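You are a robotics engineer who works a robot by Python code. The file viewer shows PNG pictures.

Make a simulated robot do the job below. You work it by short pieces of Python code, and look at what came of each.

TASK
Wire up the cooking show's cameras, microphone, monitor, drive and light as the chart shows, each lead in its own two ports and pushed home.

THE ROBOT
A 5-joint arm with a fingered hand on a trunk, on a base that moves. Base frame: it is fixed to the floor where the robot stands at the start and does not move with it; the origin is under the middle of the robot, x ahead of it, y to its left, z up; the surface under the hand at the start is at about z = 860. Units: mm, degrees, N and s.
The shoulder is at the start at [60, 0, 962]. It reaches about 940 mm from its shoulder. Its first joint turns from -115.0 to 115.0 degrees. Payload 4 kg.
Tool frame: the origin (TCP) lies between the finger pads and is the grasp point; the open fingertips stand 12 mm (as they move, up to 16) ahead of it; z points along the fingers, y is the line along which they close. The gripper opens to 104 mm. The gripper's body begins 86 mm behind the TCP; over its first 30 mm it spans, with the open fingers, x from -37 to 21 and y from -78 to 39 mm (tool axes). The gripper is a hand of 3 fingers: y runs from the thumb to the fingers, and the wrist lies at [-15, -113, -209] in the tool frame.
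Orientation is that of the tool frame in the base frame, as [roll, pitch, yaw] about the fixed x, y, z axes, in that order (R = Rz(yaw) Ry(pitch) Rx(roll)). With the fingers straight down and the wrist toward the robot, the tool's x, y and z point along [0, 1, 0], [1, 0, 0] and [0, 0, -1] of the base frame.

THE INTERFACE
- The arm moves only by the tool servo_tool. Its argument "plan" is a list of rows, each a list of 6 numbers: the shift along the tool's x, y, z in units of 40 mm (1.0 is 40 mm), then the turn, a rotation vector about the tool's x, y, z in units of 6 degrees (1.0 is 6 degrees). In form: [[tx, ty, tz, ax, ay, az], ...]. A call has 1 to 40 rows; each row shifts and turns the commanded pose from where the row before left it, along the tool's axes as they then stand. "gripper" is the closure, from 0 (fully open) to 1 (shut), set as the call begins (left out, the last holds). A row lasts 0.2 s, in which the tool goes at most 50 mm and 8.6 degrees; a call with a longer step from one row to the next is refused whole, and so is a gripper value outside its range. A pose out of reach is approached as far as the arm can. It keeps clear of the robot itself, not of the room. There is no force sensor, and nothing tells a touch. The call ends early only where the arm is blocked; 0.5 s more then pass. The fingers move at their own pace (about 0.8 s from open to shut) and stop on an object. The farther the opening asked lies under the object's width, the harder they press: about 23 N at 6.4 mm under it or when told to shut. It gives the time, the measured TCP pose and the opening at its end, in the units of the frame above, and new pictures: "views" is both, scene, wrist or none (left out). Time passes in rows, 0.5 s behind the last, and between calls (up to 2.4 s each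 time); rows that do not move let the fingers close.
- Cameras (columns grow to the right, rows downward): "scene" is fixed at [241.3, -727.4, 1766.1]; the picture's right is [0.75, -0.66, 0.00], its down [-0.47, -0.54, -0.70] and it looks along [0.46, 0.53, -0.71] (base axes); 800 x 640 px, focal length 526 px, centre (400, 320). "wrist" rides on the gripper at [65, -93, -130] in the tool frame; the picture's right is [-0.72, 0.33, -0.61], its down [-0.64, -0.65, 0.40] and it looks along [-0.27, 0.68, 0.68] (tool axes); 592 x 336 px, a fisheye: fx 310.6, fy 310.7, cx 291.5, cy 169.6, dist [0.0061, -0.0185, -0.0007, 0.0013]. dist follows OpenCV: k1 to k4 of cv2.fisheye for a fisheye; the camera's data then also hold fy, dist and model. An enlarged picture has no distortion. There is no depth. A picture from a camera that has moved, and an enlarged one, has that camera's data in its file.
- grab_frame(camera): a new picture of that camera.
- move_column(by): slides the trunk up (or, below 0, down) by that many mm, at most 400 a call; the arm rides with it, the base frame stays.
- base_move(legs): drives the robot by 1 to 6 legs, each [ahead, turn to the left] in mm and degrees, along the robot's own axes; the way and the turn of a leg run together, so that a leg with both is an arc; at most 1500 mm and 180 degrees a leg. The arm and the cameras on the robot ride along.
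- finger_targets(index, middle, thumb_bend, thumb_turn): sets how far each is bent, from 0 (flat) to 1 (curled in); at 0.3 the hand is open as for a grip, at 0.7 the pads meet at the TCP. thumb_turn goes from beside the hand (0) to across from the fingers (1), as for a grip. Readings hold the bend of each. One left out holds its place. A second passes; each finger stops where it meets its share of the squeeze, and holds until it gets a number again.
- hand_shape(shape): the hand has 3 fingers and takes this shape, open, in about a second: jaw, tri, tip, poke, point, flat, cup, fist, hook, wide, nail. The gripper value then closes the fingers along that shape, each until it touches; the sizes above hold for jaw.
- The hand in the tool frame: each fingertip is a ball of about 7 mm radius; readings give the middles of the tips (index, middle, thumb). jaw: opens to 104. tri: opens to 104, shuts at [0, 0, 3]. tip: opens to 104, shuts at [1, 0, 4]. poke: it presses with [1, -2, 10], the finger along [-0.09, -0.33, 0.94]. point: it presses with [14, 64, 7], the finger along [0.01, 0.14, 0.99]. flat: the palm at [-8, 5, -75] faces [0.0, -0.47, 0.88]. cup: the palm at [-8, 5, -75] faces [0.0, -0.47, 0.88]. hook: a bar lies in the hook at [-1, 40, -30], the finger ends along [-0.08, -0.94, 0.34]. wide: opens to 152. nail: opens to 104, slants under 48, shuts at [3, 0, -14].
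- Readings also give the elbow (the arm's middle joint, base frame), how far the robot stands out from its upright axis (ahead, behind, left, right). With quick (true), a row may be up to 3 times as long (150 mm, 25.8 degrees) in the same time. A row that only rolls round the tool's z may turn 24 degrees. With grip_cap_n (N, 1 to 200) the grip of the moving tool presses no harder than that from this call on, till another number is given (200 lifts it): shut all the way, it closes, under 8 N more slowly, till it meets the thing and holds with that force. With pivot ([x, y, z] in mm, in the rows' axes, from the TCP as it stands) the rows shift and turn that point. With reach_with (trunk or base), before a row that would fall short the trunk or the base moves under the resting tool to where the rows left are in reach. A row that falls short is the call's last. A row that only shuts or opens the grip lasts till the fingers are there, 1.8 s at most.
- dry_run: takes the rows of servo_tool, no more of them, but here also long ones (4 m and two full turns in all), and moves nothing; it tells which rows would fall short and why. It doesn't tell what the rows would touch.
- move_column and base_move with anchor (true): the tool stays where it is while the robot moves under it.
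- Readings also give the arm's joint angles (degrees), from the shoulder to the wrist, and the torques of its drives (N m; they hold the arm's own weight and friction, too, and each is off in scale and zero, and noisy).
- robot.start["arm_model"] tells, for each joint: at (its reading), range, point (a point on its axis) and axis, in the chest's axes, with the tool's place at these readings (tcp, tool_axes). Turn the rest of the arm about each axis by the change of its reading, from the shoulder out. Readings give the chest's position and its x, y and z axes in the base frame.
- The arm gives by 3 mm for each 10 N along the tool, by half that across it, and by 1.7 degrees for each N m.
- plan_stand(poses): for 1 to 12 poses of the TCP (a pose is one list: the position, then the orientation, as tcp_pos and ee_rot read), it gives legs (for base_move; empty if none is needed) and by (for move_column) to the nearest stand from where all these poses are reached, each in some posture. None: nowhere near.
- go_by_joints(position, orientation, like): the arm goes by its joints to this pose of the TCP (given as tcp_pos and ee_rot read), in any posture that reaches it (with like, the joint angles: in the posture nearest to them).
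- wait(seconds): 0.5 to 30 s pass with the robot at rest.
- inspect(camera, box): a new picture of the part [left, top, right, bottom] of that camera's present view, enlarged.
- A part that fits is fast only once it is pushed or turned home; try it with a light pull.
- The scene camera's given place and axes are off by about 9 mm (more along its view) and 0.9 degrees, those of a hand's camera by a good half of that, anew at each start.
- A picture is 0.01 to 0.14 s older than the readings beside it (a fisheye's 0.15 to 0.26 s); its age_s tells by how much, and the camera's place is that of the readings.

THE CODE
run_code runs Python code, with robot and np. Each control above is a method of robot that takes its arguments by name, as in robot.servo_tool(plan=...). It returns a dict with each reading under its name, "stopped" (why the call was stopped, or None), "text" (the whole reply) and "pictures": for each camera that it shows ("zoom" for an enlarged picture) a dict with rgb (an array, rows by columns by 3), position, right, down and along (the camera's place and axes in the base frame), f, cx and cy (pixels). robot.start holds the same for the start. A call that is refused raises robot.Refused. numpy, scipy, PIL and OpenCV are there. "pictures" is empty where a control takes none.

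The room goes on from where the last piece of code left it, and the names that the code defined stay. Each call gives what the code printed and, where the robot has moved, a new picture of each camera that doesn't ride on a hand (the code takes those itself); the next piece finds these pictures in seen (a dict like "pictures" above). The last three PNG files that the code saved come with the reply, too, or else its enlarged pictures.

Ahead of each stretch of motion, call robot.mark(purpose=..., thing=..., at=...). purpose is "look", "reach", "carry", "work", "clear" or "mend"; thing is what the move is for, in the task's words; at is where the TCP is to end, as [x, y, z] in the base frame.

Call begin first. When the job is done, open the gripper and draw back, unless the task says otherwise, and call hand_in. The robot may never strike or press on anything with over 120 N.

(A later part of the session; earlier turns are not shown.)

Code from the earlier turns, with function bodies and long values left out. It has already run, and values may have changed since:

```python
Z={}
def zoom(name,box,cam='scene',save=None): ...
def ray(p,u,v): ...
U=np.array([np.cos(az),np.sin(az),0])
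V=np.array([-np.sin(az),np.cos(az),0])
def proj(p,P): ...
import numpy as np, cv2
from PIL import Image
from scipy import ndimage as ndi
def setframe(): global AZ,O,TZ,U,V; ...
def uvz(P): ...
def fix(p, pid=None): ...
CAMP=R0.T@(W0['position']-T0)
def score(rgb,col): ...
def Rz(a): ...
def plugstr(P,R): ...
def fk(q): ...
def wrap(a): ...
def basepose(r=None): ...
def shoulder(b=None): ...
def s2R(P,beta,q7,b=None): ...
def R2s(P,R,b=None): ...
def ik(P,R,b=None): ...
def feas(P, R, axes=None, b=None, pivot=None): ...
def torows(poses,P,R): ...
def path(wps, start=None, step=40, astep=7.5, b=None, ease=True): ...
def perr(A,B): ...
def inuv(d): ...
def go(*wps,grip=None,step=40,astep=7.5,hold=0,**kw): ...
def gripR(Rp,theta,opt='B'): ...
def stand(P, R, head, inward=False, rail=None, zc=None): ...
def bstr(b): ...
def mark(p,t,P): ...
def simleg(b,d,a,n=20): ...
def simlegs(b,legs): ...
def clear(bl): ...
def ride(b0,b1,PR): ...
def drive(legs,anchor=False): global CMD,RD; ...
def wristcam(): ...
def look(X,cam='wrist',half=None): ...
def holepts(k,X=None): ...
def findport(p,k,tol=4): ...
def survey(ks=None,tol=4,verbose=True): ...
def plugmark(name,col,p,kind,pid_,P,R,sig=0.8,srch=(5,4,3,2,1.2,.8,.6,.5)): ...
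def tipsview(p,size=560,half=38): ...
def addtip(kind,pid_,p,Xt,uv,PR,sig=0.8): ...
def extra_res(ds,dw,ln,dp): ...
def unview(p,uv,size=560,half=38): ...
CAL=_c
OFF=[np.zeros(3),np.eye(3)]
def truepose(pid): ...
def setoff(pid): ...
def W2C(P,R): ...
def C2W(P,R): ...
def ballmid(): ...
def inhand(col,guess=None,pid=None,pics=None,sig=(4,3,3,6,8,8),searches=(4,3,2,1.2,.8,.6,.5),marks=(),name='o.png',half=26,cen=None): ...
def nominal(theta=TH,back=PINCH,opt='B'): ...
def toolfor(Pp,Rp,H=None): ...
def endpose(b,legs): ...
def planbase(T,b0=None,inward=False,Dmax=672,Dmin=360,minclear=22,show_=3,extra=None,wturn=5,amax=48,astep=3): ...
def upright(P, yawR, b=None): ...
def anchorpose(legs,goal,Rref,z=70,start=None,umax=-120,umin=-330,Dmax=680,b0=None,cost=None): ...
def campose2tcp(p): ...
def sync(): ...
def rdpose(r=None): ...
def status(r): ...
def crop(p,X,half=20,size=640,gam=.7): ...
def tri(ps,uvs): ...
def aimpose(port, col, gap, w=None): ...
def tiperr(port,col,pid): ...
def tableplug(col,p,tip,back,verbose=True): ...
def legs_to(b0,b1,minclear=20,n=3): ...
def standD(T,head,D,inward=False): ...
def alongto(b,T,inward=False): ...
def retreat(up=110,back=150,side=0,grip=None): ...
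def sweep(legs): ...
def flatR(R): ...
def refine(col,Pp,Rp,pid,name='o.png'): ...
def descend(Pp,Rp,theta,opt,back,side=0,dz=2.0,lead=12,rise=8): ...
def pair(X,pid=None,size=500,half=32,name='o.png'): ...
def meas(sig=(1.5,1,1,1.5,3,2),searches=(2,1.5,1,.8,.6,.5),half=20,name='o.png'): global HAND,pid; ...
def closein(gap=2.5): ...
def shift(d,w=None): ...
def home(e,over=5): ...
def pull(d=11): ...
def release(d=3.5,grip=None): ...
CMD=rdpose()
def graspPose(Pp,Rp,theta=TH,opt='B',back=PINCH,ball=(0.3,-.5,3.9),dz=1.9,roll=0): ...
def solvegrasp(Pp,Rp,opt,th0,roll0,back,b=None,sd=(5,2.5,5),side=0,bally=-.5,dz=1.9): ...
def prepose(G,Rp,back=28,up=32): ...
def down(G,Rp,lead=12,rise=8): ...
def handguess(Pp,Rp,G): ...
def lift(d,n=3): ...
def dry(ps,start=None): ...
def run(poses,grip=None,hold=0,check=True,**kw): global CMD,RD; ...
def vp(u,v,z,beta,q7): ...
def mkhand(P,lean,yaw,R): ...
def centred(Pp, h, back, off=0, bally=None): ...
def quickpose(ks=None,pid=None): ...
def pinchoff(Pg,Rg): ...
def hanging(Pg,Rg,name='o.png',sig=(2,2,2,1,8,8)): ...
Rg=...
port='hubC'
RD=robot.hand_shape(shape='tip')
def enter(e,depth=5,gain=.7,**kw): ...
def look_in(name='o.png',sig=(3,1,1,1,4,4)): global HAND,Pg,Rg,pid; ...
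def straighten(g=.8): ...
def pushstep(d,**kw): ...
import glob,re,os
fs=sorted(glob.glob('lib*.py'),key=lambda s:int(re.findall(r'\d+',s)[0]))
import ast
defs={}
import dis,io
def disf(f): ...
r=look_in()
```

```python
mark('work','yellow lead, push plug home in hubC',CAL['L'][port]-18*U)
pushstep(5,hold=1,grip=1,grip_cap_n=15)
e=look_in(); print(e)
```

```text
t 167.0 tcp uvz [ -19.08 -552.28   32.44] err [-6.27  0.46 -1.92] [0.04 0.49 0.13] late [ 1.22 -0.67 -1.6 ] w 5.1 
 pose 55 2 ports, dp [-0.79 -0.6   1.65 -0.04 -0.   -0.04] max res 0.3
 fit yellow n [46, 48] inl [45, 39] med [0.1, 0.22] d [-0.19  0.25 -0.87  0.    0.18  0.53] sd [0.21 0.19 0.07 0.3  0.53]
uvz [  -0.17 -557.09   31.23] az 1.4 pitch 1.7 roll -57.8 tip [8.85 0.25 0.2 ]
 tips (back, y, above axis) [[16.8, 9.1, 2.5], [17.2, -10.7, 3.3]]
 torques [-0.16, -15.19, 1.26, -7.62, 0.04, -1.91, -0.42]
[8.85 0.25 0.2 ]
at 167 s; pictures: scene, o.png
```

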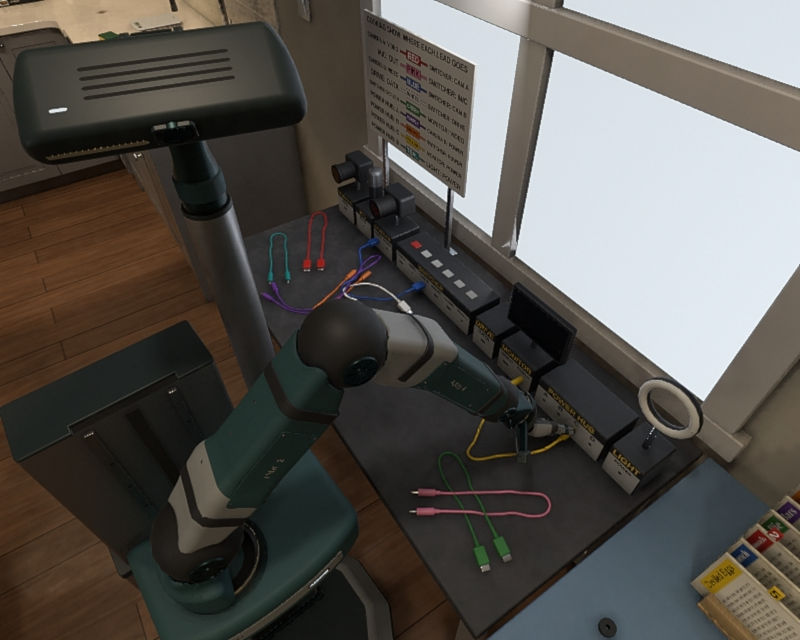

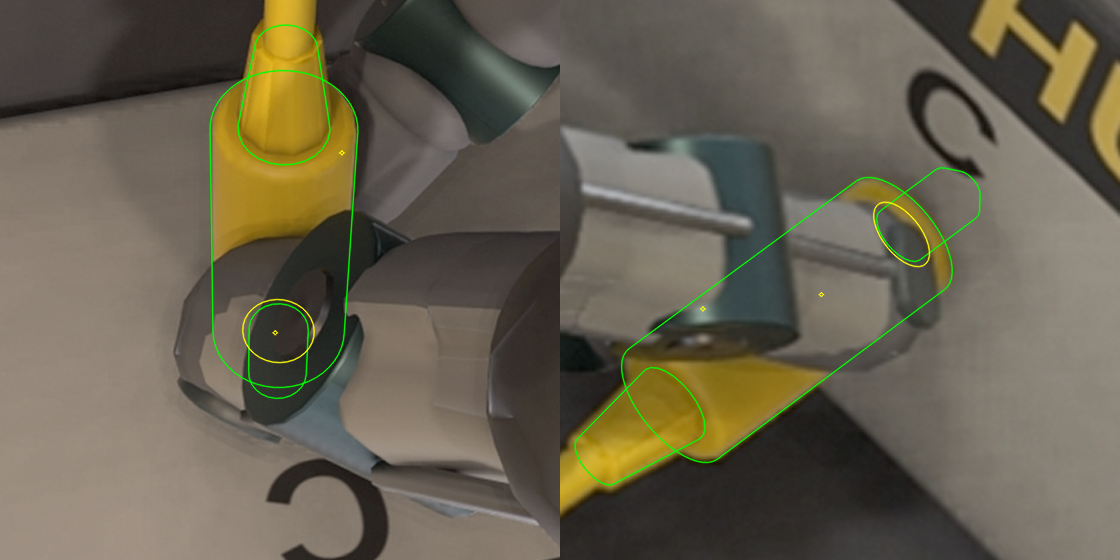

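```python
mark('work','yellow lead, light pull on plug in hubC',CAL['L'][port]-20*U)
go(shift(-10.5*U),step=3.5,hold=1)
e=look_in(); print(e)
```

```text
t 168.7 tcp uvz [ -22.48 -550.97   33.32] err [ 0.83  1.77 -1.03] [0.04 0.2  0.17] late [-1.06 -0.1  -1.62] w 4.4 
 pose 56 2 ports, dp [ 0.52 -1.48  1.23 -0.04 -0.    0.02] max res 0.1
 fit yellow n [63, 65] inl [63, 43] med [0.06, 0.14] d [ 2.06 -0.48 -1.09  0.   -0.51  2.38] sd [0.23 0.18 0.07 0.25 0.45]
uvz [  -0.04 -557.1    31.24] az 3.2 pitch 0.3 roll -57.9 tip [ 8.97  0.52 -0.01]
 tips (back, y, above axis) [[18.4, 9.0, 3.6], [18.4, -9.0, 8.0]]
 torques [1.38, -12.98, 1.27, -3.26, 0.07, -0.2, -0.1]
[ 8.97  0.52 -0.01]
at 169 s; pictures: scene, o.png
```

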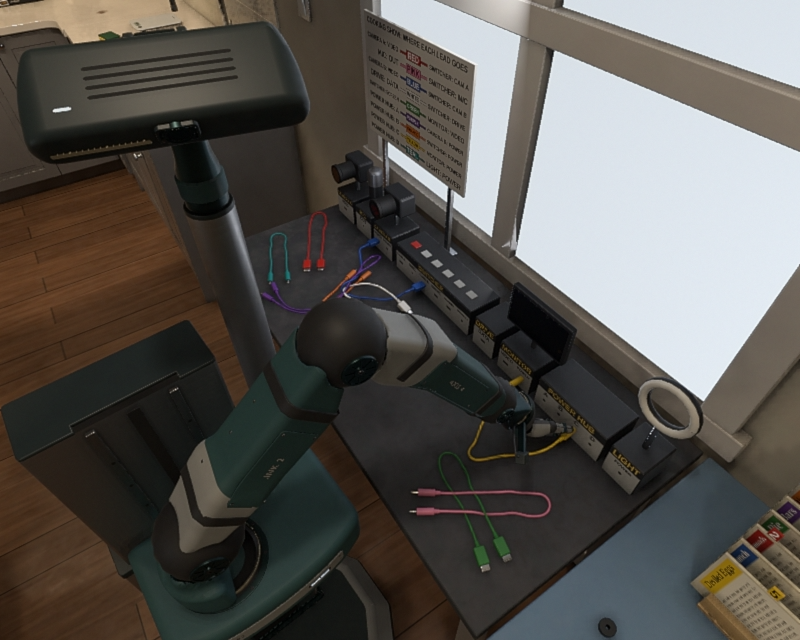

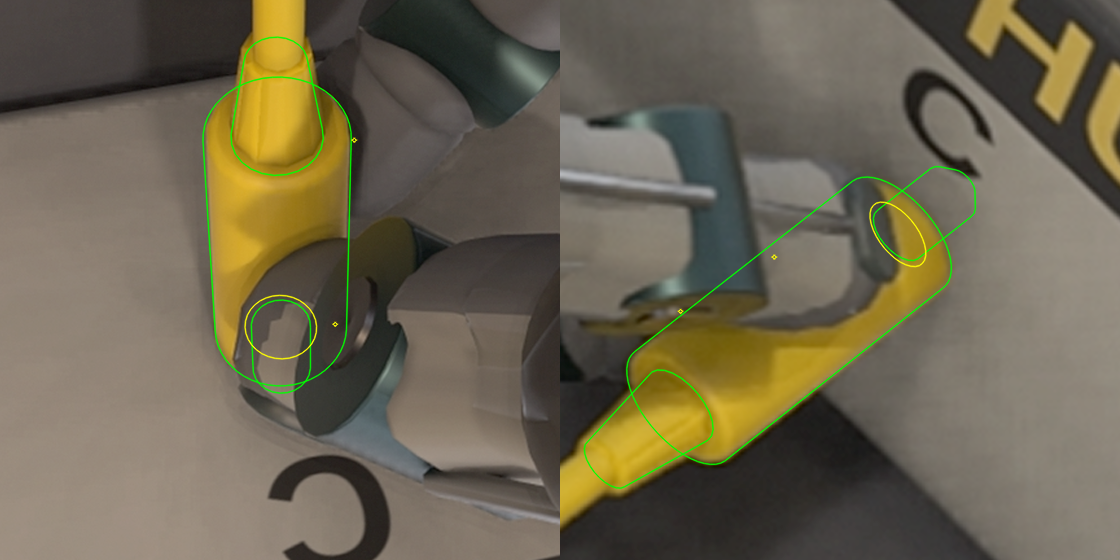

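```python
release(0,0.76)
retreat(up=130,back=130,side=60)
print(bstr(basepose()),RD['joint angles'] if 'joint angles' in RD else RD.keys())
```

```text
t 170.4 tcp uvz [ -24.64 -553.7    33.43] err [-1.33 -0.96 -0.92] [-0.07  0.34  0.19] late [-1.7  -0.77 -1.4 ] w 24.0 
t 172.3 tcp uvz [-159.53 -493.31  164.47] err [-6.22 -0.57  0.12] [ 0.01 -0.08  0.04] late [-0.99 -1.14 -1.26] w 24.2 
u -648 v -393 head -85.4 z 1076 [-85.1, 3.4, 0.0, 124.3, 0.0, 19.4, -109.2]
at 172 s; pictures: scene
```

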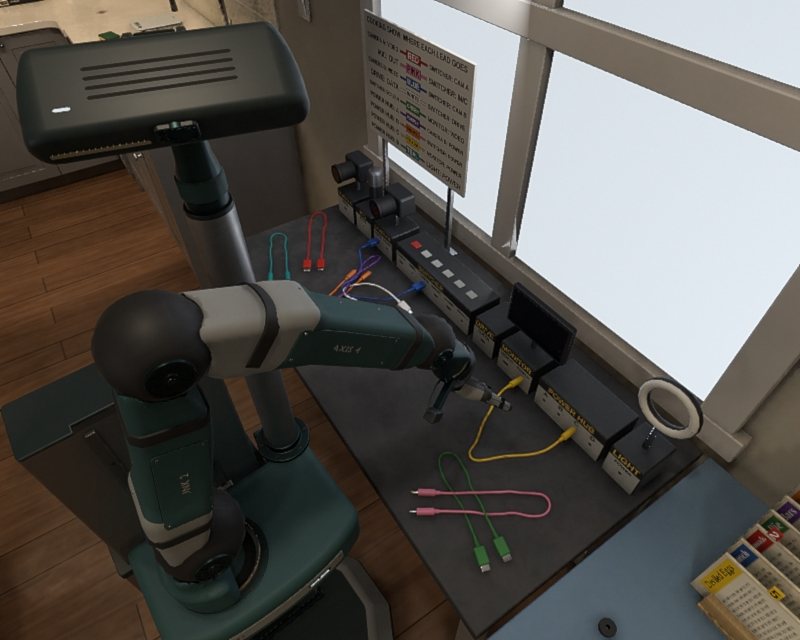

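```python
zoom('k',[300,220,440,332]); zoom('pg',[395,420,595,580]); zoom('yl',[460,360,620,488])
Image.fromarray(Z['k']['rgb']).resize((1200,960),Image.LANCZOS).save('k.png')
print(Z['k']['rgb'].shape)
```

```text
(640, 800, 3)
at 172 s; pictures: pg.png, yl.png, k.png
```

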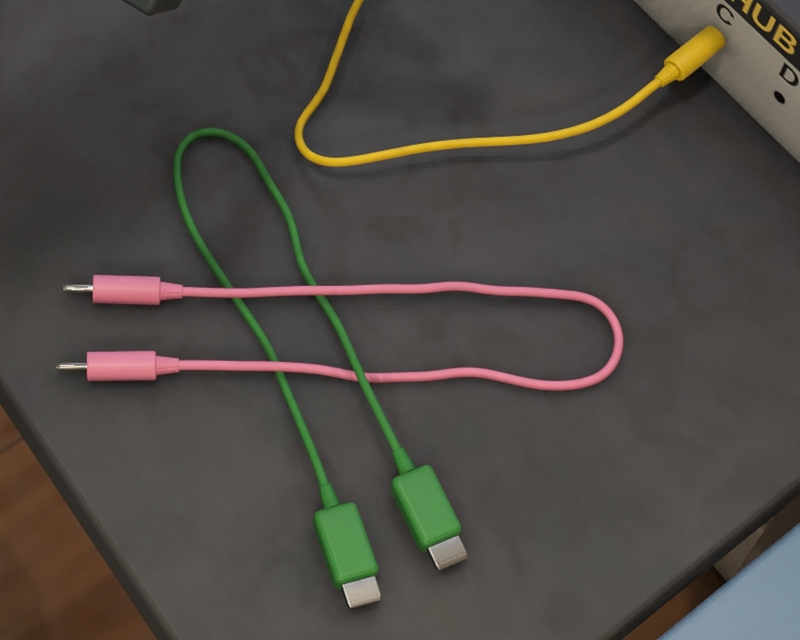

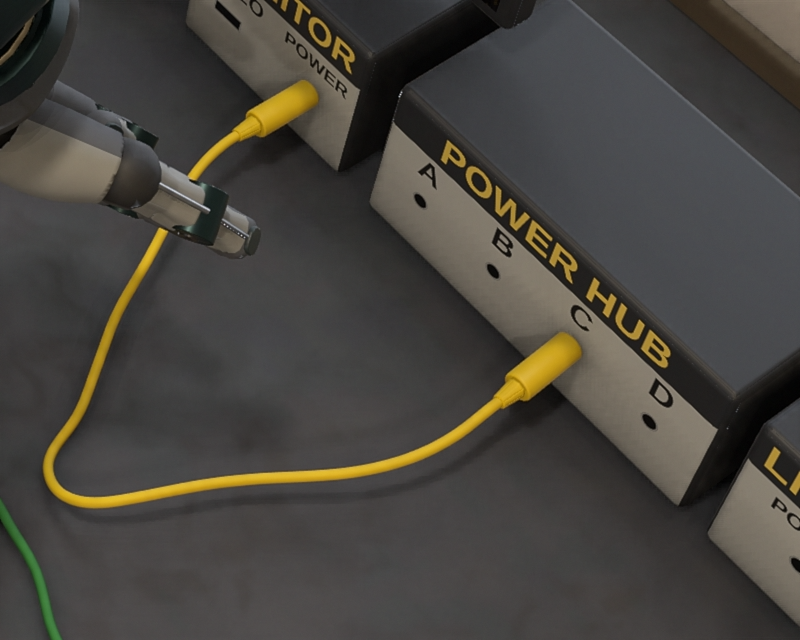

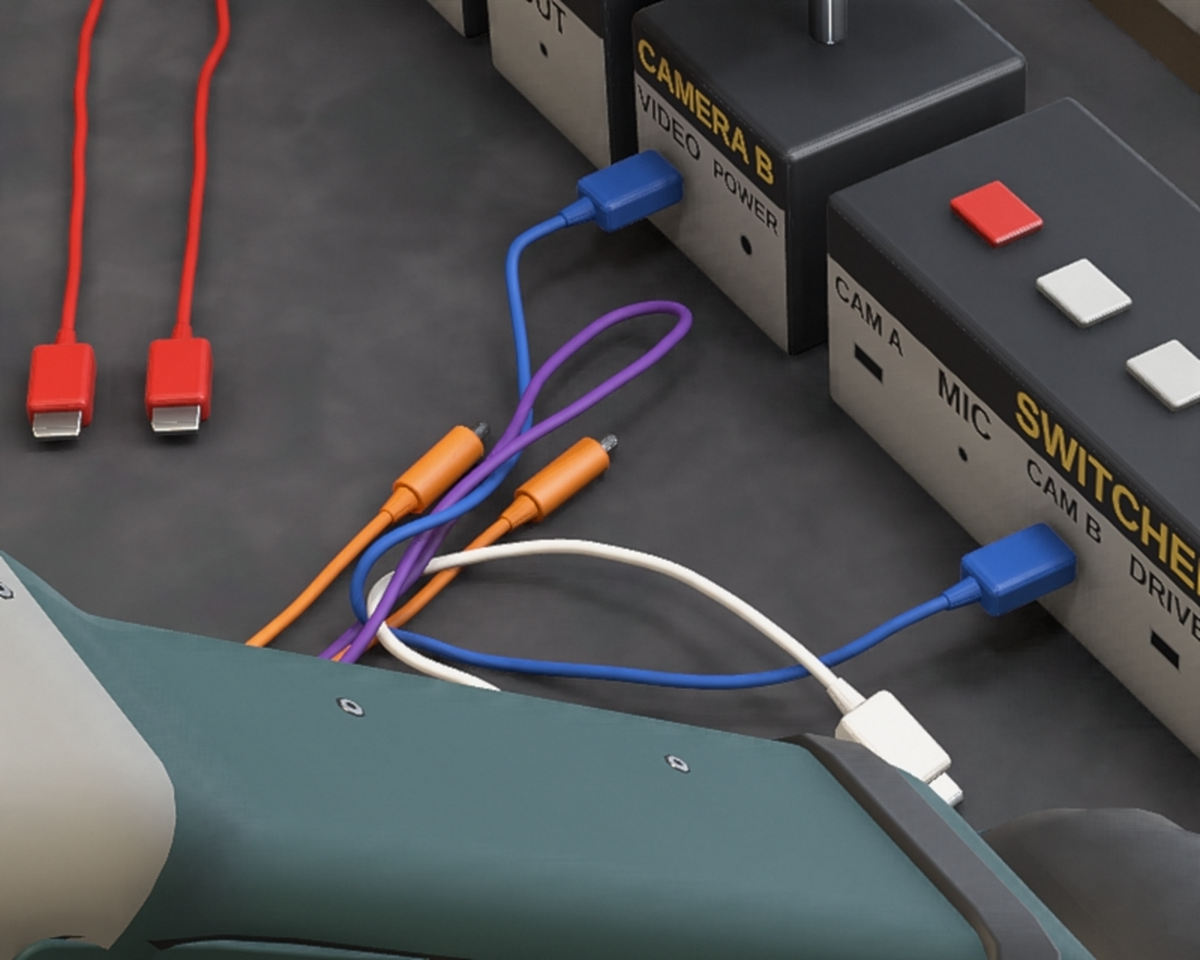

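```python
OFF[0]*=0;OFF[1]=np.eye(3)
p=zoom('o1',[325,255,385,303]); 
Image.fromarray(Z['o1']['rgb']).save('o1.png')
print([k for k in Z.keys()], sorted(glob.glob('*.png'),key=os.path.getmtime)[-15:])
```

```text
['d1', 'd2', 'd3', 'd4', 'l1', 'l2', 'l3', 'l4', 'l5', 'h1', 'h2', 'h3', 'w1', 'w2', 'w3', 'w4', 'w5', 'w6', 'f1', 'f2', 'f3', 'h4', 'x0', 'x1', 'x2', 'a', 'b', 'ih', 'full', 'y', 'k', 'pg', 'yl', 'o1'] ['f3.png', 'h1.png', 'h4.png', 'x0.png', 'x1.png', 'x2.png', 'c.png', 'y.png', 'b.png', 'a.png', 'o.png', 'pg.png', 'yl.png', 'k.png', 'o1.png']
at 172 s; pictures: o1.png
```

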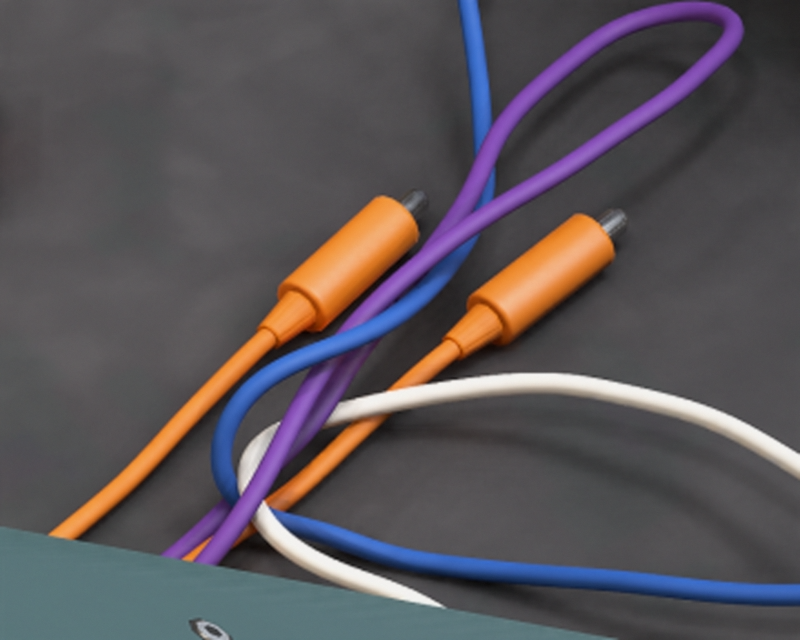

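```python
col='orange'; port='hubB'
Pp,Rp=tableplug(col,Z['o1'],(422,198),(300,305)); P2,R2=tableplug(col,Z['o1'],(622,217),(485,322))
b0=basepose()
G=graspPose(Pp,flatR(Rp),51,'B',20,dz=-.2)
HAND=nominal(51,20,'B')
T=toolfor(CAL['L'][port]-12*U,Rz(AZ))
def info(b):
    print(bstr(b)); 
    G_,x=solvegrasp(Pp,Rp,'B',51,0,20,b=b,dz=-.2)
    T_=feas(*T,axes=[U,.03*V,[0,0,.03]],b=b,pivot=HAND[0]); print('  port',ik(*T_,b),plugstr(T_[0]+T_[1]@HAND[0],T_[1]@HAND[1]))
L=planbase(G,show_=6)
for l in L[:6]: info(endpose(b0,l))
```

```text
fit orange n [90] inl [90] med [0.06] d [-0.44 -0.39  0.12  0.    1.1   2.24] sd [0.27 0.23 0.3  0.59 0.46]
  orange uvz [-104.6   101.04    5.84] az 23.8 pitch -1.1 roll 0.0
 fit orange n [90] inl [90] med [0.08] d [ 0.91 -0.04  0.05  0.    1.53  1.59] sd [0.26 0.24 0.3  0.67 0.56]
  orange uvz [-75.49  75.13   5.65] az 18.4 pitch -1.5 roll 0.0
  [[-717.8, 0.0]] u -706 v 323 head -85.4 z 1076 clear 42 [-65.  40. 121. -41.  64.] 407
  [[-715.5, -1.0]] u -700 v 321 head -86.4 z 1076 clear 35 [-66.  40. 122. -42.  64.] 401
  [[-713.2, -2.0]] u -693 v 319 head -87.4 z 1076 clear 30 [-67.  39. 123. -42.  64.] 395
  [[-720.3, 1.0]] u -712 v 325 head -84.4 z 1076 clear 49 [-64.  41. 120. -40.  64.] 412
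  [[-710.9, -3.0]] u -687 v 317 head -88.4 z 1076 clear 24 [-68.  39. 124. -43.  64.] 390
  [[-722.8, 2.0]] u -719 v 327 head -83.4 z 1076 clear 55 [-63.  41. 119. -40.  64.] 418
u -706 v 323 head -85.4 z 1076
 grasp lean 51.0 roll 0.0 yaw 0.0 {'ok': True, 'q': array([-65.12,  40.23, 121.06, -41.12,  64.02]), 'D': 407, 'beta': np.float64(59.8), 'eps': np.float64(0.0)} cam z 139
  port {'ok': False, 'q': array([-33.99,  93.17,  12.91,  -9.05,  42.21]), 'D': 804, 'beta': np.float64(83.0), 'eps': np.float64(0.0)} uvz [ -12.03 -517.02   31.3 ] az -0.1 pitch -0.0 roll -30.9
u -700 v 321 head -86.4 z 1076
 grasp lean 51.0 roll 0.0 yaw 0.0 {'ok': True, 'q': array([-66.12,  39.81, 122.18, -41.83,  64.02]), 'D': 401, 'beta': np.float64(59.8), 'eps': np.float64(0.0)} cam z 139
  port {'ok': False, 'q': array([-34.84,  93.62,  12.91, -10.94,  41.05]), 'D': 799, 'beta': np.float64(84.4), 'eps': np.float64(0.0)} uvz [ -12.03 -517.02   31.3 ] az -0.1 pitch -0.0 roll -32.7
u -693 v 319 head -87.4 z 1076
 grasp lean 51.0 roll 0.0 yaw 0.0 {'ok': True, 'q': array([-67.12,  39.4 , 123.29, -42.53,  64.02]), 'D': 396, 'beta': np.float64(59.8), 'eps': np.float64(-0.0)} cam z 139
  port {'ok': False, 'q': array([-35.7 ,  94.14,  12.91, -13.21,  39.66]), 'D': 794, 'beta': np.float64(86.2), 'eps': np.float64(0.0)} uvz [ -12.03 -517.02   31.3 ] az -0.2 pitch -0.0 roll -35.0
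u -712 v 325 head -84.4 z 1076
 grasp lean 51.0 roll 0.0 yaw 0.0 {'ok': True, 'q': array([-64.12,  40.66, 119.92, -40.41,  64.02]), 'D': 412, 'beta': np.float64(59.8), 'eps': np.float64(0.0)} cam z 139
  port {'ok': False, 'q': array([-33.13,  92.79,  12.91,  -7.41,  43.23]), 'D': 809, 'beta': np.float64(81.7), 'eps': np.float64(0.0)} uvz [ -12.03 -517.02   31.3 ] az -0.1 pitch -0.0 roll -29.3
u -687 v 317 head -88.4 z 1076
 grasp lean 51.0 roll 0.0 yaw 0.0 {'ok': True, 'q': array([-68.12,  39.01, 124.38, -43.22,  64.02]), 'D': 390, 'beta': np.float64(59.8), 'eps': np.float64(-0.0)} cam z 139
  port {'ok': False, 'q': array([-36.58,  94.81,  12.91, -16.13,  37.88]), 'D': 790, 'beta': np.float64(88.4), 'eps': np.float64(0.0)} uvz [ -12.03 -517.02   31.3 ] az -0.2 pitch -0.0 roll -37.8
u -719 v 327 head -83.4 z 1076
 grasp lean 51.0 roll 0.0 yaw 0.0 {'ok': True, 'q': array([-63.12,  41.11, 118.75, -39.69,  64.02]), 'D': 418, 'beta': np.float64(59.8), 'eps': np.float64(-0.0)} cam z 139
  port {'ok': False, 'q': array([-32.28,  92.44,  12.91,  -5.95,  44.13]), 'D': 815, 'beta': np.float64(80.6), 'eps': np.float64(0.0)} uvz [ -12.03 -517.02   31.3 ] az -0.1 pitch -0.0 roll -27.9
at 172 s; pictures: none, as the robot has not moved
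```

```python
legs=L[0]; sweep(legs)
mark('reach','orange lead, first plug',G[0])
drive(legs)
zoom('k',[255,225,425,361]); Image.fromarray(Z['k']['rgb']).resize((1200,960),Image.LANCZOS).save('k.png')
```

```text
sweep [[-153.0, -493.0, 164.0], [-182.0, -135.0, 164.0], [-211.0, 223.0, 164.0]]
t 176.0 planned u -706 v 323 head -85.4 z 1076 | got u -700 v 318 head -86.5 z 1076 | clear 42 tcp [-211.13  207.02  164.35]
at 176 s; pictures: scene, k.png
```

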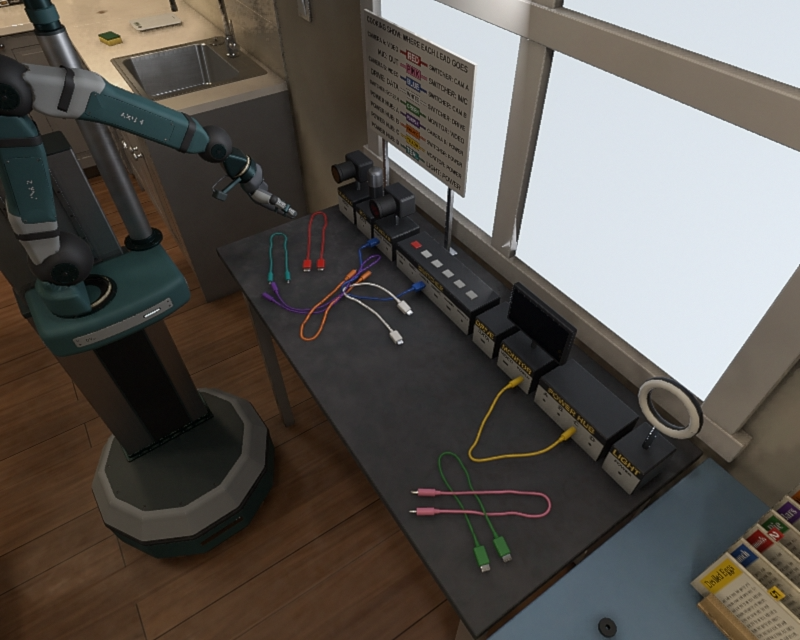

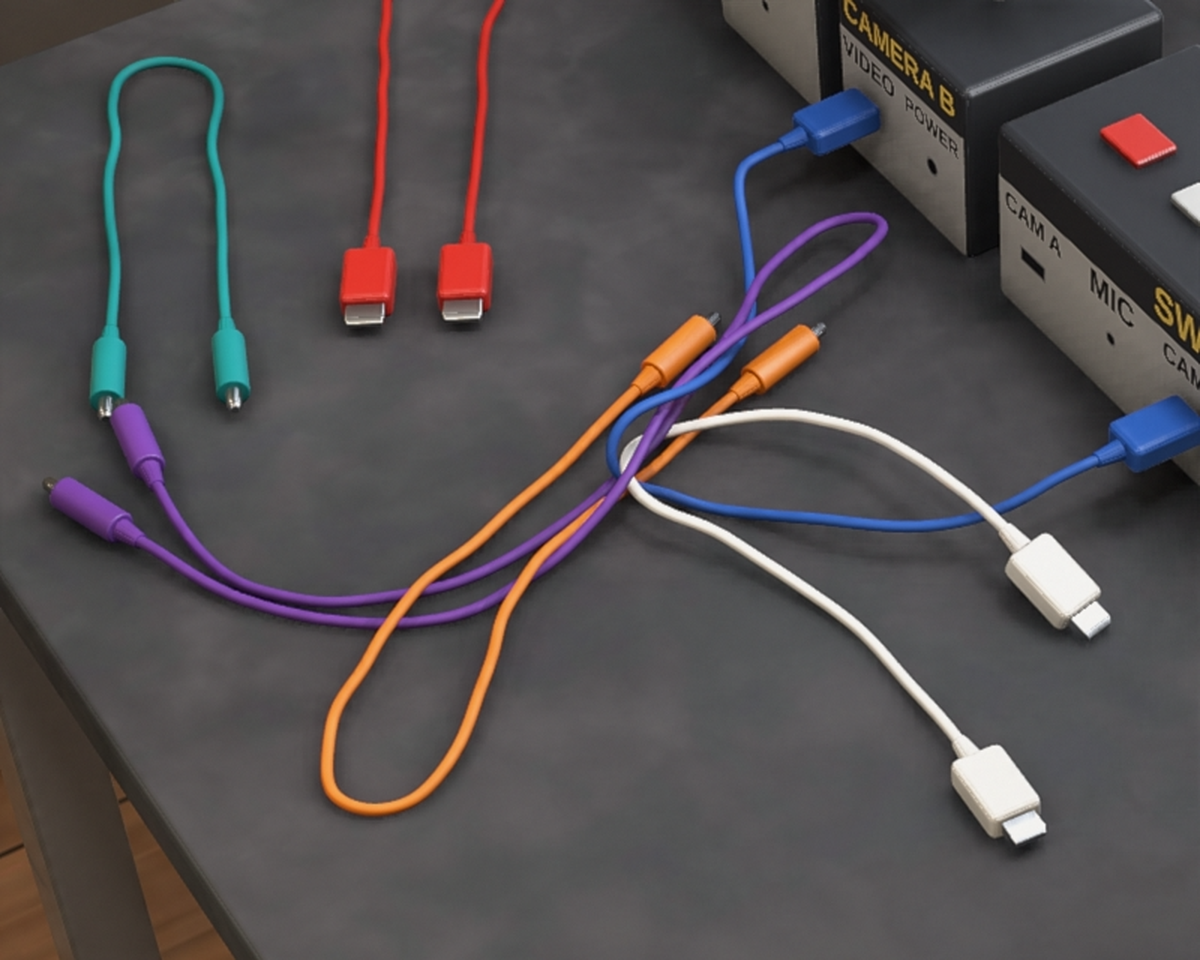

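```python
G,x=solvegrasp(Pp,Rp,'B',51,0,20,dz=-.2)
Pre=prepose(G,Rp,30,50)
ps=path([Pre],step=35)
print(len(ps),[int(uvz(p+R@CAMP)[2]) for p,R in ps])
run(ps,grip=.79,hold=2)
pid=quickpose()
Pp,Rp=refine(col,Pp,Rp,pid,name='a.png')
X=Pp-25*Rp[:,0]-15*Rp[:,1]
pair(X,pid,size=600,half=70,name='b.png')
Image.fromarray(Z['full']['rgb']).resize((1184,672),Image.LANCZOS).save('c.png')
```

```text
grasp lean 51.1 roll 0.0 yaw 0.2 {'ok': True, 'q': array([-66.5 ,  39.74, 122.28, -41.89,  64.1 ]), 'D': 401, 'beta': np.float64(59.9), 'eps': np.float64(-0.0)} cam z 139
27 [262, 254, 247, 241, 235, 229, 225, 220, 216, 213, 210, 208, 206, 205, 204, 203, 202, 201, 201, 200, 199, 198, 197, 195, 192, 189, 188]
t 182.6 tcp uvz [-149.9    78.52   59.76] err [ 3.18 -0.55  2.34] [-0.1  -0.12  0.22] late [ 1.34 -0.71  1.72] w 22.3 
 pose 57 13 ports, dp [ 0.18 -0.57  0.08  0.07 -0.02 -0.01] max res 0.8
 fit orange n [72, 86] inl [69, 70] med [0.03, 0.11] d [ 0.87  0.52 -0.74  0.   -2.08 -0.64] sd [0.1  0.04 0.07 0.44 0.24]
  orange uvz [-103.96  101.71    5.63] az 23.2 pitch 1.0 roll 0.0
at 183 s; pictures: scene, a.png, b.png, c.png
```

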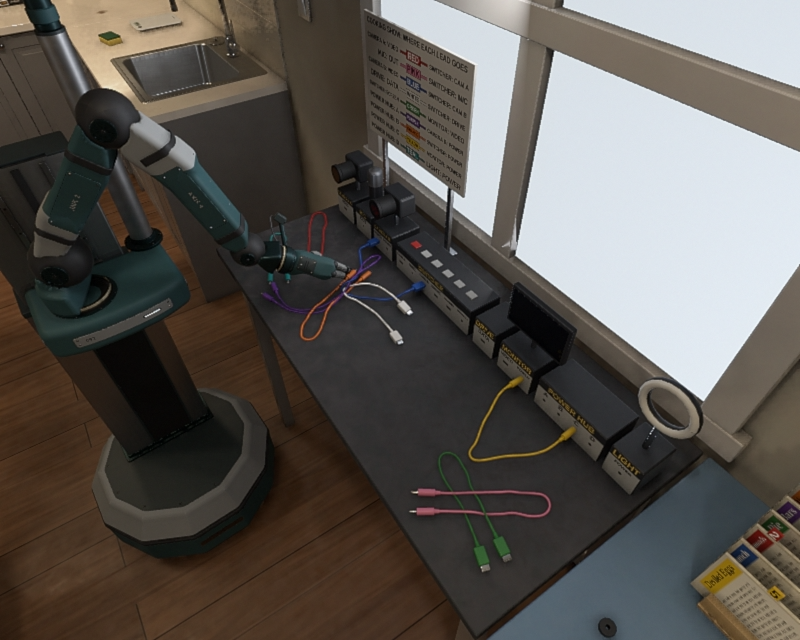

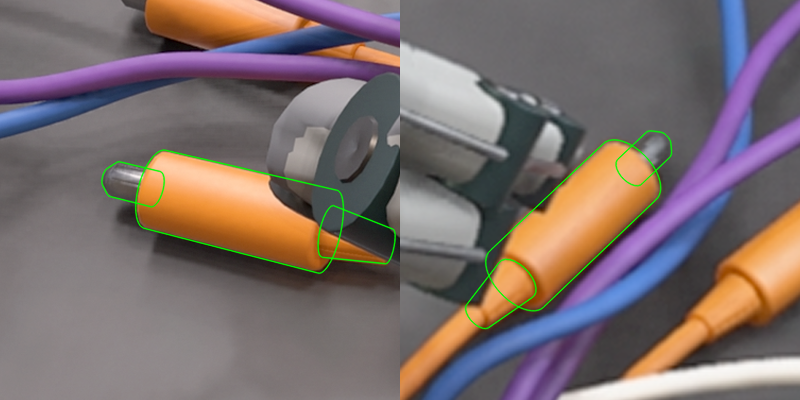

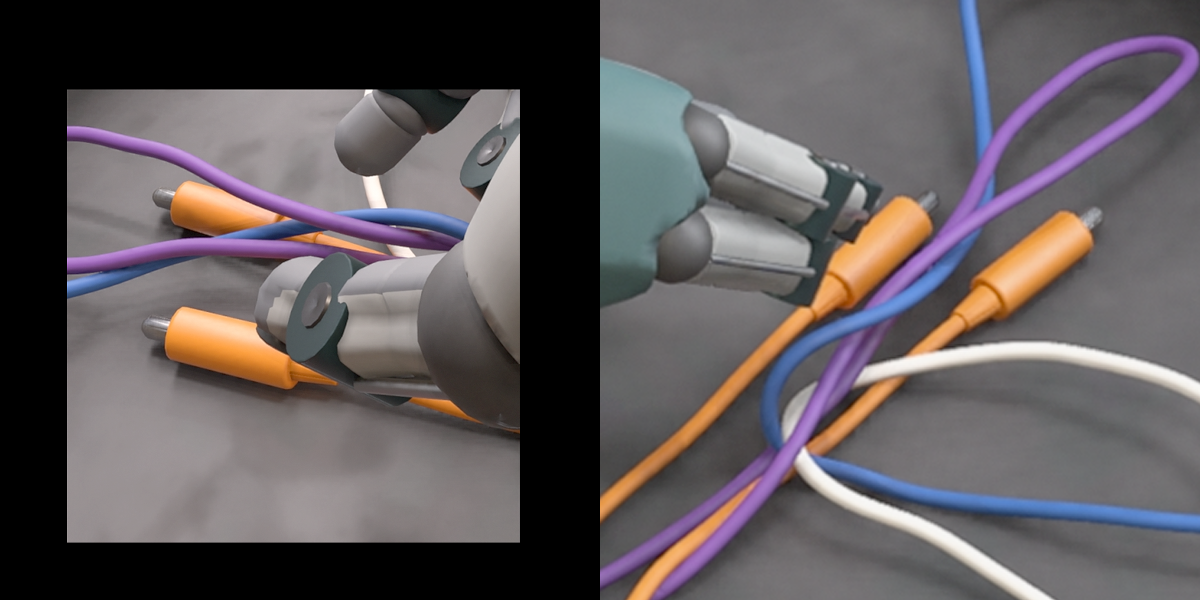

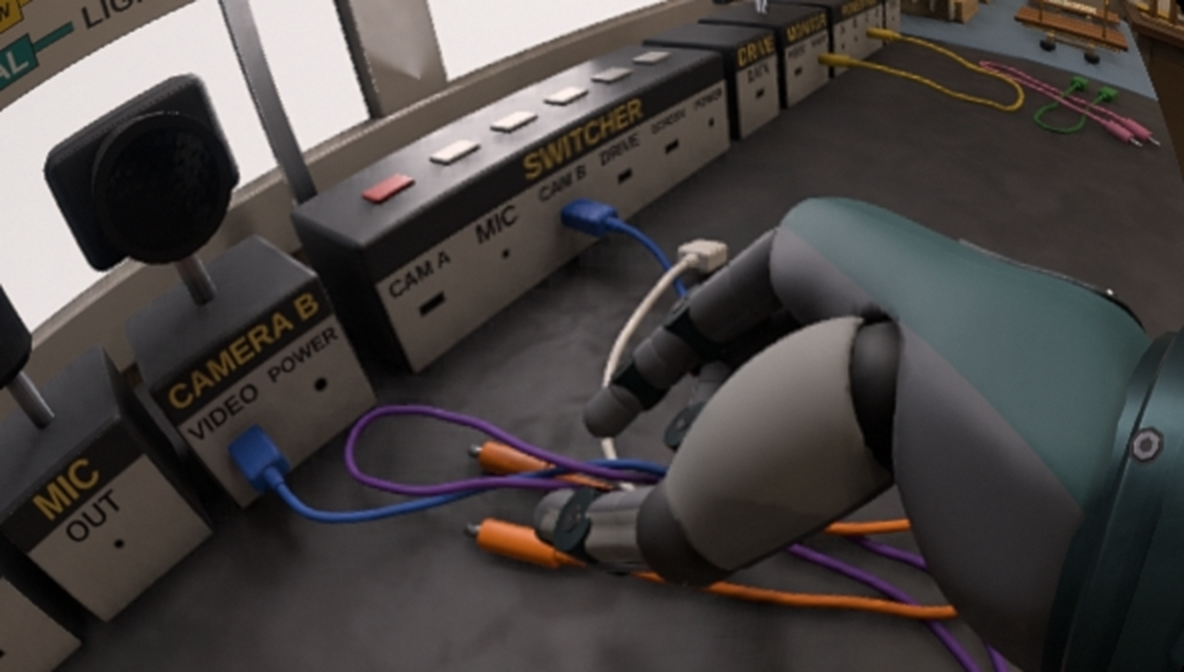

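```python
X=Pp-25*Rp[:,0]-15*Rp[:,1]
pw=fix(look(X,half=90),pid); psn=fix(look(X,'scene'),pid)
def carve(pics,cols,C,Rf,ext=((-60,40),(-50,25),(0,45)),st=1.):
    g=np.stack(np.meshgrid(*[np.arange(a,b,st) for a,b in ext],indexing='ij'),-1).reshape(-1,3); Wd=np.array([C[0],C[1],TZ])+g@Rf.T; out={}
    for c in cols:
        m=np.ones(len(g),bool)
        for p in pics:
            s=score(p['rgb'],c); th=(.5 if c!='white' else 5.2); uv=proj(p,Wd); m&=ndi.map_coordinates(s,[uv[:,1],uv[:,0]],order=0,cval=0)>th
        out[c]=g[m]
    return out
cv_=carve([pw,psn],['purple','blue','orange'],Pp,flatR(Rp))
import matplotlib; 
```

```text
Traceback (most recent call last):
  File "code114", line 12, in <module>
    import matplotlib;
    ^^^^^^^^^^^^^^^^^
ModuleNotFoundError: No module named 'matplotlib'
at 183 s; pictures: 934_zoom.png, 935_zoom.png
```

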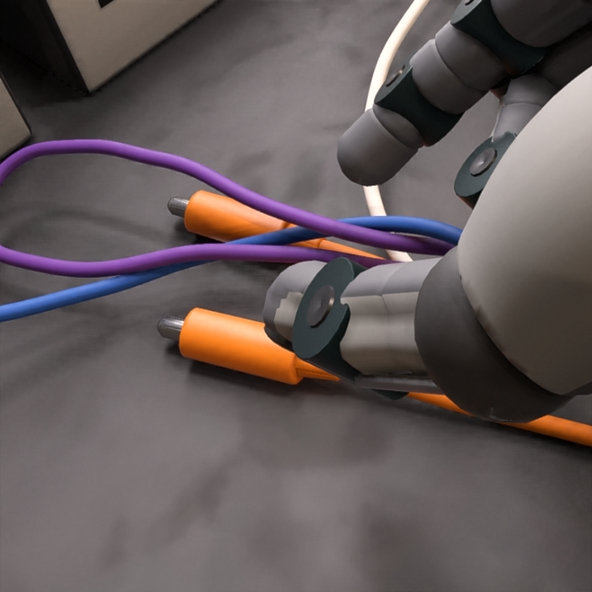

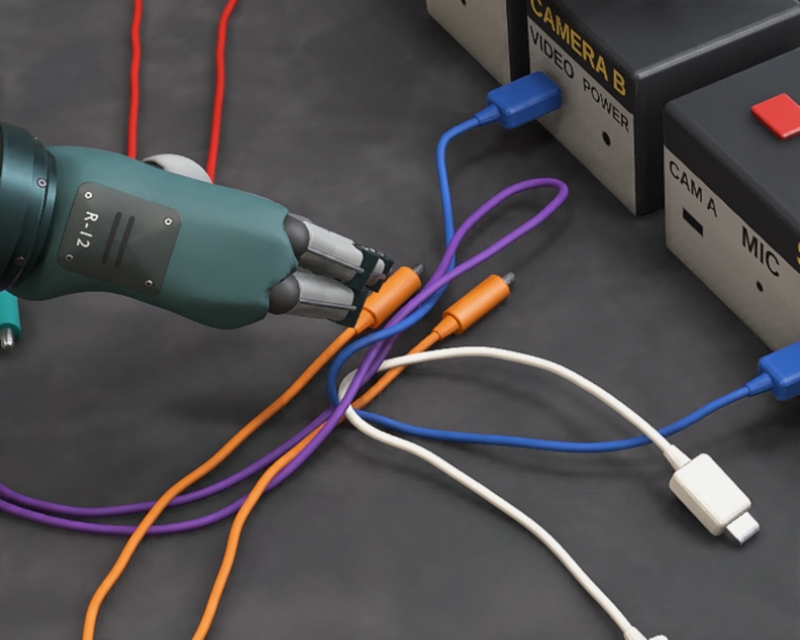

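```python
for c in ['purple','blue']:
    g=cv_[c]; print(c)
    for x0 in range(-60,40,10):
        s=g[(g[:,0]>=x0)&(g[:,0]<x0+2)]
        if len(s)==0: continue
        # clusters
        from scipy.cluster.hierarchy import fclusterdata
        lab=fclusterdata(s[:,1:],1.8,criterion='distance') if len(s)>1 else np.array([1])
        print('  x',x0,[(np.round(s[lab==l,1:].mean(0),1).tolist(),int((lab==l).sum())) for l in set(lab)])
print(np.round(RD['fingertips'],1))
```

```text
purple
  x -60 [([-27.3, 20.9], 37)]
  x -50 [([-27.4, 19.6], 26), ([-24.0, 25.0], 1)]
  x -40 [([-24.6, 24.2], 31), ([-20.3, 19.7], 3)]
  x -30 [([-25.0, 24.3], 45), ([-20.5, 18.3], 25)]
  x -20 [([-26.0, 25.8], 41), ([-20.0, 17.6], 42)]
  x -10 [([-26.9, 28.1], 68), ([-18.9, 16.4], 42)]
  x 0 [([-17.7, 15.4], 76), ([-30.9, 26.6], 35), ([-25.5, 36.7], 39)]
  x 10 [([-18.0, 10.6], 41), ([-13.0, 15.9], 44), ([-33.7, 27.2], 32), ([-25.1, 39.8], 30)]
  x 20 [([-16.6, 6.5], 44), ([-9.1, 14.6], 43), ([-35.3, 26.8], 29), ([-25.6, 40.2], 27)]
  x 30 [([-15.6, 2.6], 40), ([-6.3, 13.8], 38), ([-36.5, 26.1], 31), ([-26.2, 39.8], 30)]
blue
  x -60 [([-26.1, 28.5], 35)]
  x -50 [([-28.3, 25.8], 33)]
  x -40 [([-28.9, 23.3], 27)]
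  x -20 [([-25.1, 17.0], 32)]
  x -10 [([-23.2, 14.9], 15)]
  x 10 [([-13.8, 10.5], 11)]
  x 20 [([-8.7, 7.3], 3), ([-5.0, 13.8], 27)]
  x 30 [([1.3, 13.4], 74)]
[[  0.4  18.9   3.8]
 [ -8.8  -3.7 -46.9]
 [  0.2 -19.1   2.6]]
at 183 s; pictures: none, as the robot has not moved
```

```python
Pt,Rt=truepose(pid)
def ontoolx(p,u,v,xx):
    C=np.array(p['position']); d=ray(p,u,v); d=d[1] if isinstance(d,tuple) else d
    c=Rt.T@(C-Pt); dd=Rt.T@d; return c+dd*(xx-c[0])/dd[0]
pins={'mid distal':(483,160,-2),'idx distal':(397,77,9),'idx pip':(464,10,11)}
G,x=solvegrasp(Pp,Rp,'B',51,0,20,dz=-.2)
Rf=flatR(Rp)
def inplug(t,G=G): w=G[0]+G[1]@t; d=Rf.T@(w-[Pp[0],Pp[1],TZ]); return d
for k,(u,v,xx) in pins.items():
    t=ontoolx(pw,u,v,xx); print(k,t.round(1),inplug(t-[8,0,0]).round(1))
# scene: knuckle corners
for k,(u,v,xx) in {'mid knuckle lower corner':(353,326,-19),'mid knuckle upper':(362,292,-2),'idx knuckle':(385,262,10)}.items():
    t=ontoolx(psn,u,v,xx); print(k,t.round(1),inplug(t).round(1))
print(inplug(np.array(RD['fingertips'][1])))
Image.fromarray(look(Pt+Rt@np.array([-10,20,-35]),'scene',half=30)['rgb']).save('a.png')
```

```text
grasp lean 51.4 roll 0.1 yaw 1.0 {'ok': True, 'q': array([-66.78,  39.76, 122.52, -42.32,  64.42]), 'D': 399, 'beta': np.float64(60.0), 'eps': np.float64(-0.0)} cam z 139
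mid distal [ -2.    2.  -31.6] [-54.1  -3.1  19.3]
idx distal [  9.   23.9 -11.4] [-31.1 -24.6  15.2]
idx pip [ 11.   30.3 -30.2] [-44.4 -31.2  28.5]
mid knuckle lower corner [-19.   41.9 -35.5] [-62.1 -43.1  14.6]
mid knuckle upper [ -2.   52.1 -54.5] [-66.1 -53.5  39.7]
idx knuckle [ 10.   48.5 -39.5] [-47.  -49.6  39.8]
[-65.42   2.38  29.79]
at 183 s; pictures: a.png
```

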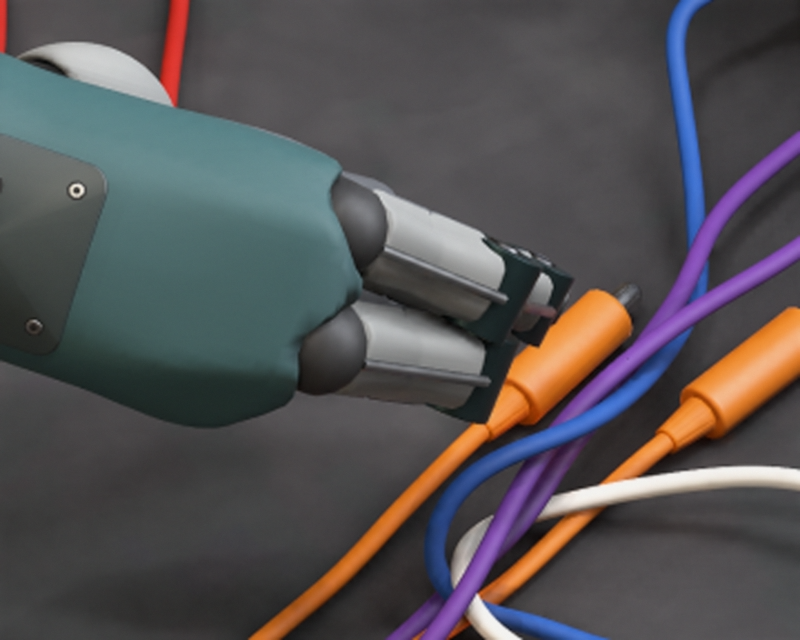

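```python
setoff(pid)
G,x=solvegrasp(Pp,Rp,'B',48.5,0,20,dz=-.2,side=1,sd=(2,1.5,5))
Rf=flatR(Rp)
W1=feas(G[0]-10*Rf[:,0]+3*Rf[:,1]+[0,0,24],G[1]); W2=feas(G[0]-4*Rf[:,0]+2*Rf[:,1]+[0,0,9],G[1])
mark('reach','orange lead, first plug',G[0])
run(path([W1,W2,G],step=12),grip=.82,hold=2)
pid=quickpose(); print(RD['joint torques'])
Pp,Rp=refine(col,Pp,Rp,pid,name='a.png'); pinchoff(Pp,Rp)
pair(Pp-25*Rp[:,0]-10*Rp[:,1],pid,size=600,half=55,name='b.png')
```

```text
off [ 3.44 -1.08  2.42] [-0.04 -0.12  0.21]
 grasp lean 48.7 roll 0.1 yaw 2.4 {'ok': True, 'q': array([-66.84,  38.82, 122.58, -39.38,  62.17]), 'D': 399, 'beta': np.float64(58.0), 'eps': np.float64(-0.0)} cam z 139
t 184.9 tcp uvz [-126.95   93.28   12.  ] err [ 1.84 -0.75  6.88] [-0.31 -0.54 -0.02] late [1.53 1.32 0.97] w 19.1 
 pose 58 12 ports, dp [-0.24 -1.05 -1.09 -0.06  0.05  0.07] max res 0.8
[-0.17, -7.87, 1.16, -0.66, 0.07, 0.71, -0.34]
 fit orange n [76, 39] inl [71, 35] med [0.05, 0.12] d [ 1.02 -0.17  0.15  0.    1.44 -1.33] sd [0.12 0.11 0.16 0.82 0.59]
  orange uvz [-102.83  101.63    5.42] az 21.9 pitch -0.5 roll 0.0
 tips (back, y, above axis) [[20.7, 12.4, 2.6], [24.1, -19.5, 5.6]]
at 185 s; pictures: scene, a.png, b.png
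```

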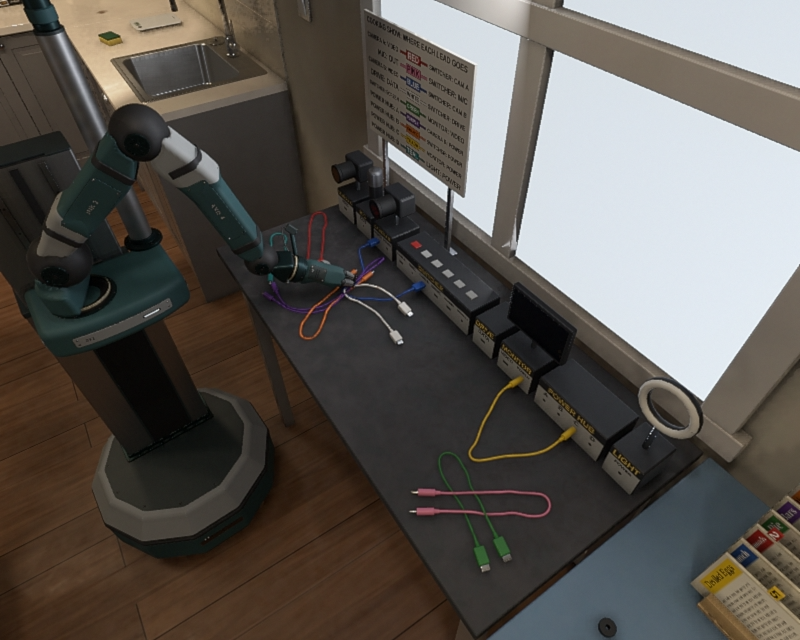

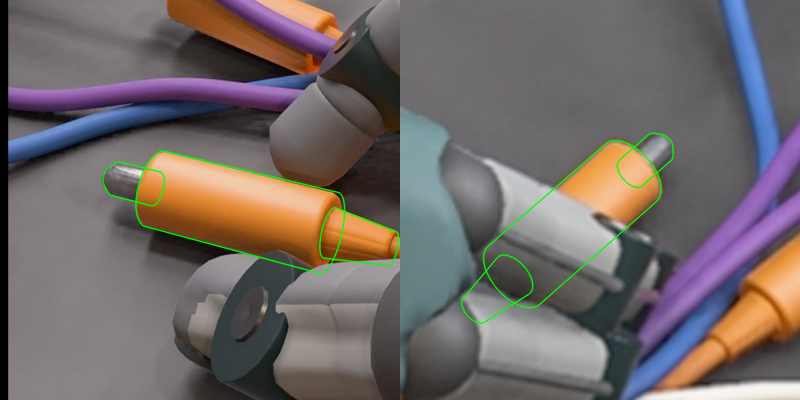

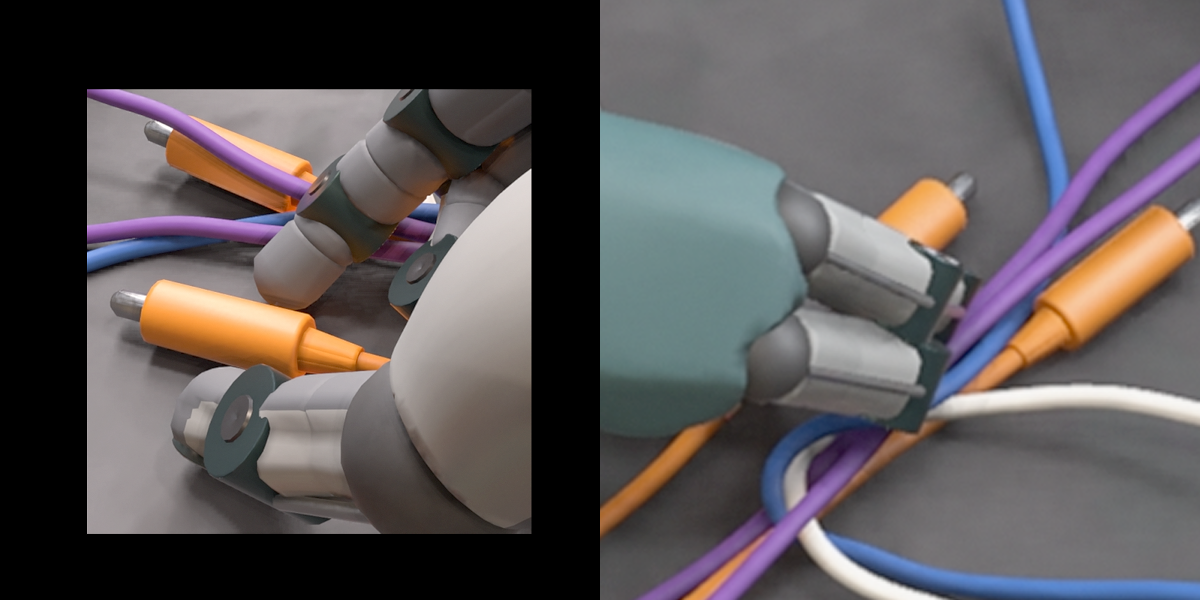

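```python
Pt,Rt=truepose(pid)
print(np.round(RD['fingertips'],1), [k for k in RD.keys()])
for t in RD['fingertips']: print(uvz(Pt+Rt@np.array(t)))
print('cmd true',uvz(C2W(*CMD)[0]),uvz(Pt),'y axis',inuv(Rt[:,1]),'x',inuv(Rt[:,0]))
print(RD.get('finger bends'),RD['text'][-900:])
```

```text
[[  0.8  14.2   5.1]
 [ -9.1  -2.7 -47.4]
 [  2.2 -17.7   2.1]] ['stopped', 'text', 'time', 'tcp_pos', 'ee_rot', 'gripper_width', 'shape', 'bend', 'fingertips', 'joint angles', 'joint torques', 'elbow', "joints allow a turn about the tool's z of", 'trunk travel left (down, up)', 'robot x, y, heading', 'stands out', 'chest position', 'chest axes', 'pictures']
[-116.98   81.24    8.25]
[-165.91   76.89   35.22]
[-131.89  109.49   11.07]
cmd true [-125.34   92.95    7.55] [-127.03   92.2    10.91] y axis [ 0.43 -0.9   0.01] x [0.59 0.29 0.75]
None time: 184.9
tcp_pos: [818.2, 110.0, 871.2]
ee_rot: [179.3, -48.9, 17.2]
gripper_width: 19.1
shape: tip
bend: [0.64, 0.93, 0.62, 1.0]
fingertips: [[0.8, 14.2, 5.1], [-9.1, -2.7, -47.4], [2.2, -17.7, 2.1]]
joint angles: [-66.7, 38.3, 0.0, 122.7, 0.0, -39.5, 61.9]
joint torques: [-0.17, -7.87, 1.16, -0.66, 0.07, 0.71, -0.34]
elbow: [492.9, 242.1, 1318.0]
joints allow a turn about the tool's z of: [0.0, 0.0]
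trunk travel left (down, up): [-589.0, 401.0]
robot x, y, heading: [285.4, 416.0, -95.4]
stands out: [326.0, 286.0, 576.0, 326.0]
chest position: [287.1, 416.3, 1075.5]
chest axes: [[-0.0882, -0.9961, 0.0005], [0.9961, -0.0882, 0.0009], [-0.0009, 0.0005, 1.0]]
at 185 s; pictures: none, as the robot has not moved
```

```python
run([],grip=1,hold=3,grip_cap_n=10)
pid=quickpose(); print(RD['joint torques'],np.round(RD['fingertips'],1))
Pp,Rp=refine(col,Pp+1.5*Rp[:,1],Rp,pid,name='a.png'); pinchoff(Pp,Rp)
```

```text
t 185.9 tcp uvz [-125.99   92.94   10.36] err [ 2.79 -1.09  5.24] [-0.39 -0.4   0.1 ] late [2.62 0.09 0.43] w 15.9 
 pose 59 12 ports, dp [-0.4  -0.28 -0.17  0.05 -0.    0.05] max res 1.4
[-2.91, -8.56, 1.34, -0.72, 0.05, 0.53, -0.26] [[  1.5  10.    2.3]
 [ -9.   -3.5 -56.4]
 [  2.1 -11.1   1. ]]
 fit orange n [62, 37] inl [62, 34] med [0.04, 0.12] d [0.33 0.08 0.19 0.   0.43 0.52] sd [0.12 0.15 0.21 1.13 0.82]
  orange uvz [-103.16  103.35    5.5 ] az 22.4 pitch -0.9 roll 0.0
 tips (back, y, above axis) [[22.3, 9.7, 3.9], [24.1, -11.4, 5.2]]
at 186 s; pictures: scene, a.png
```

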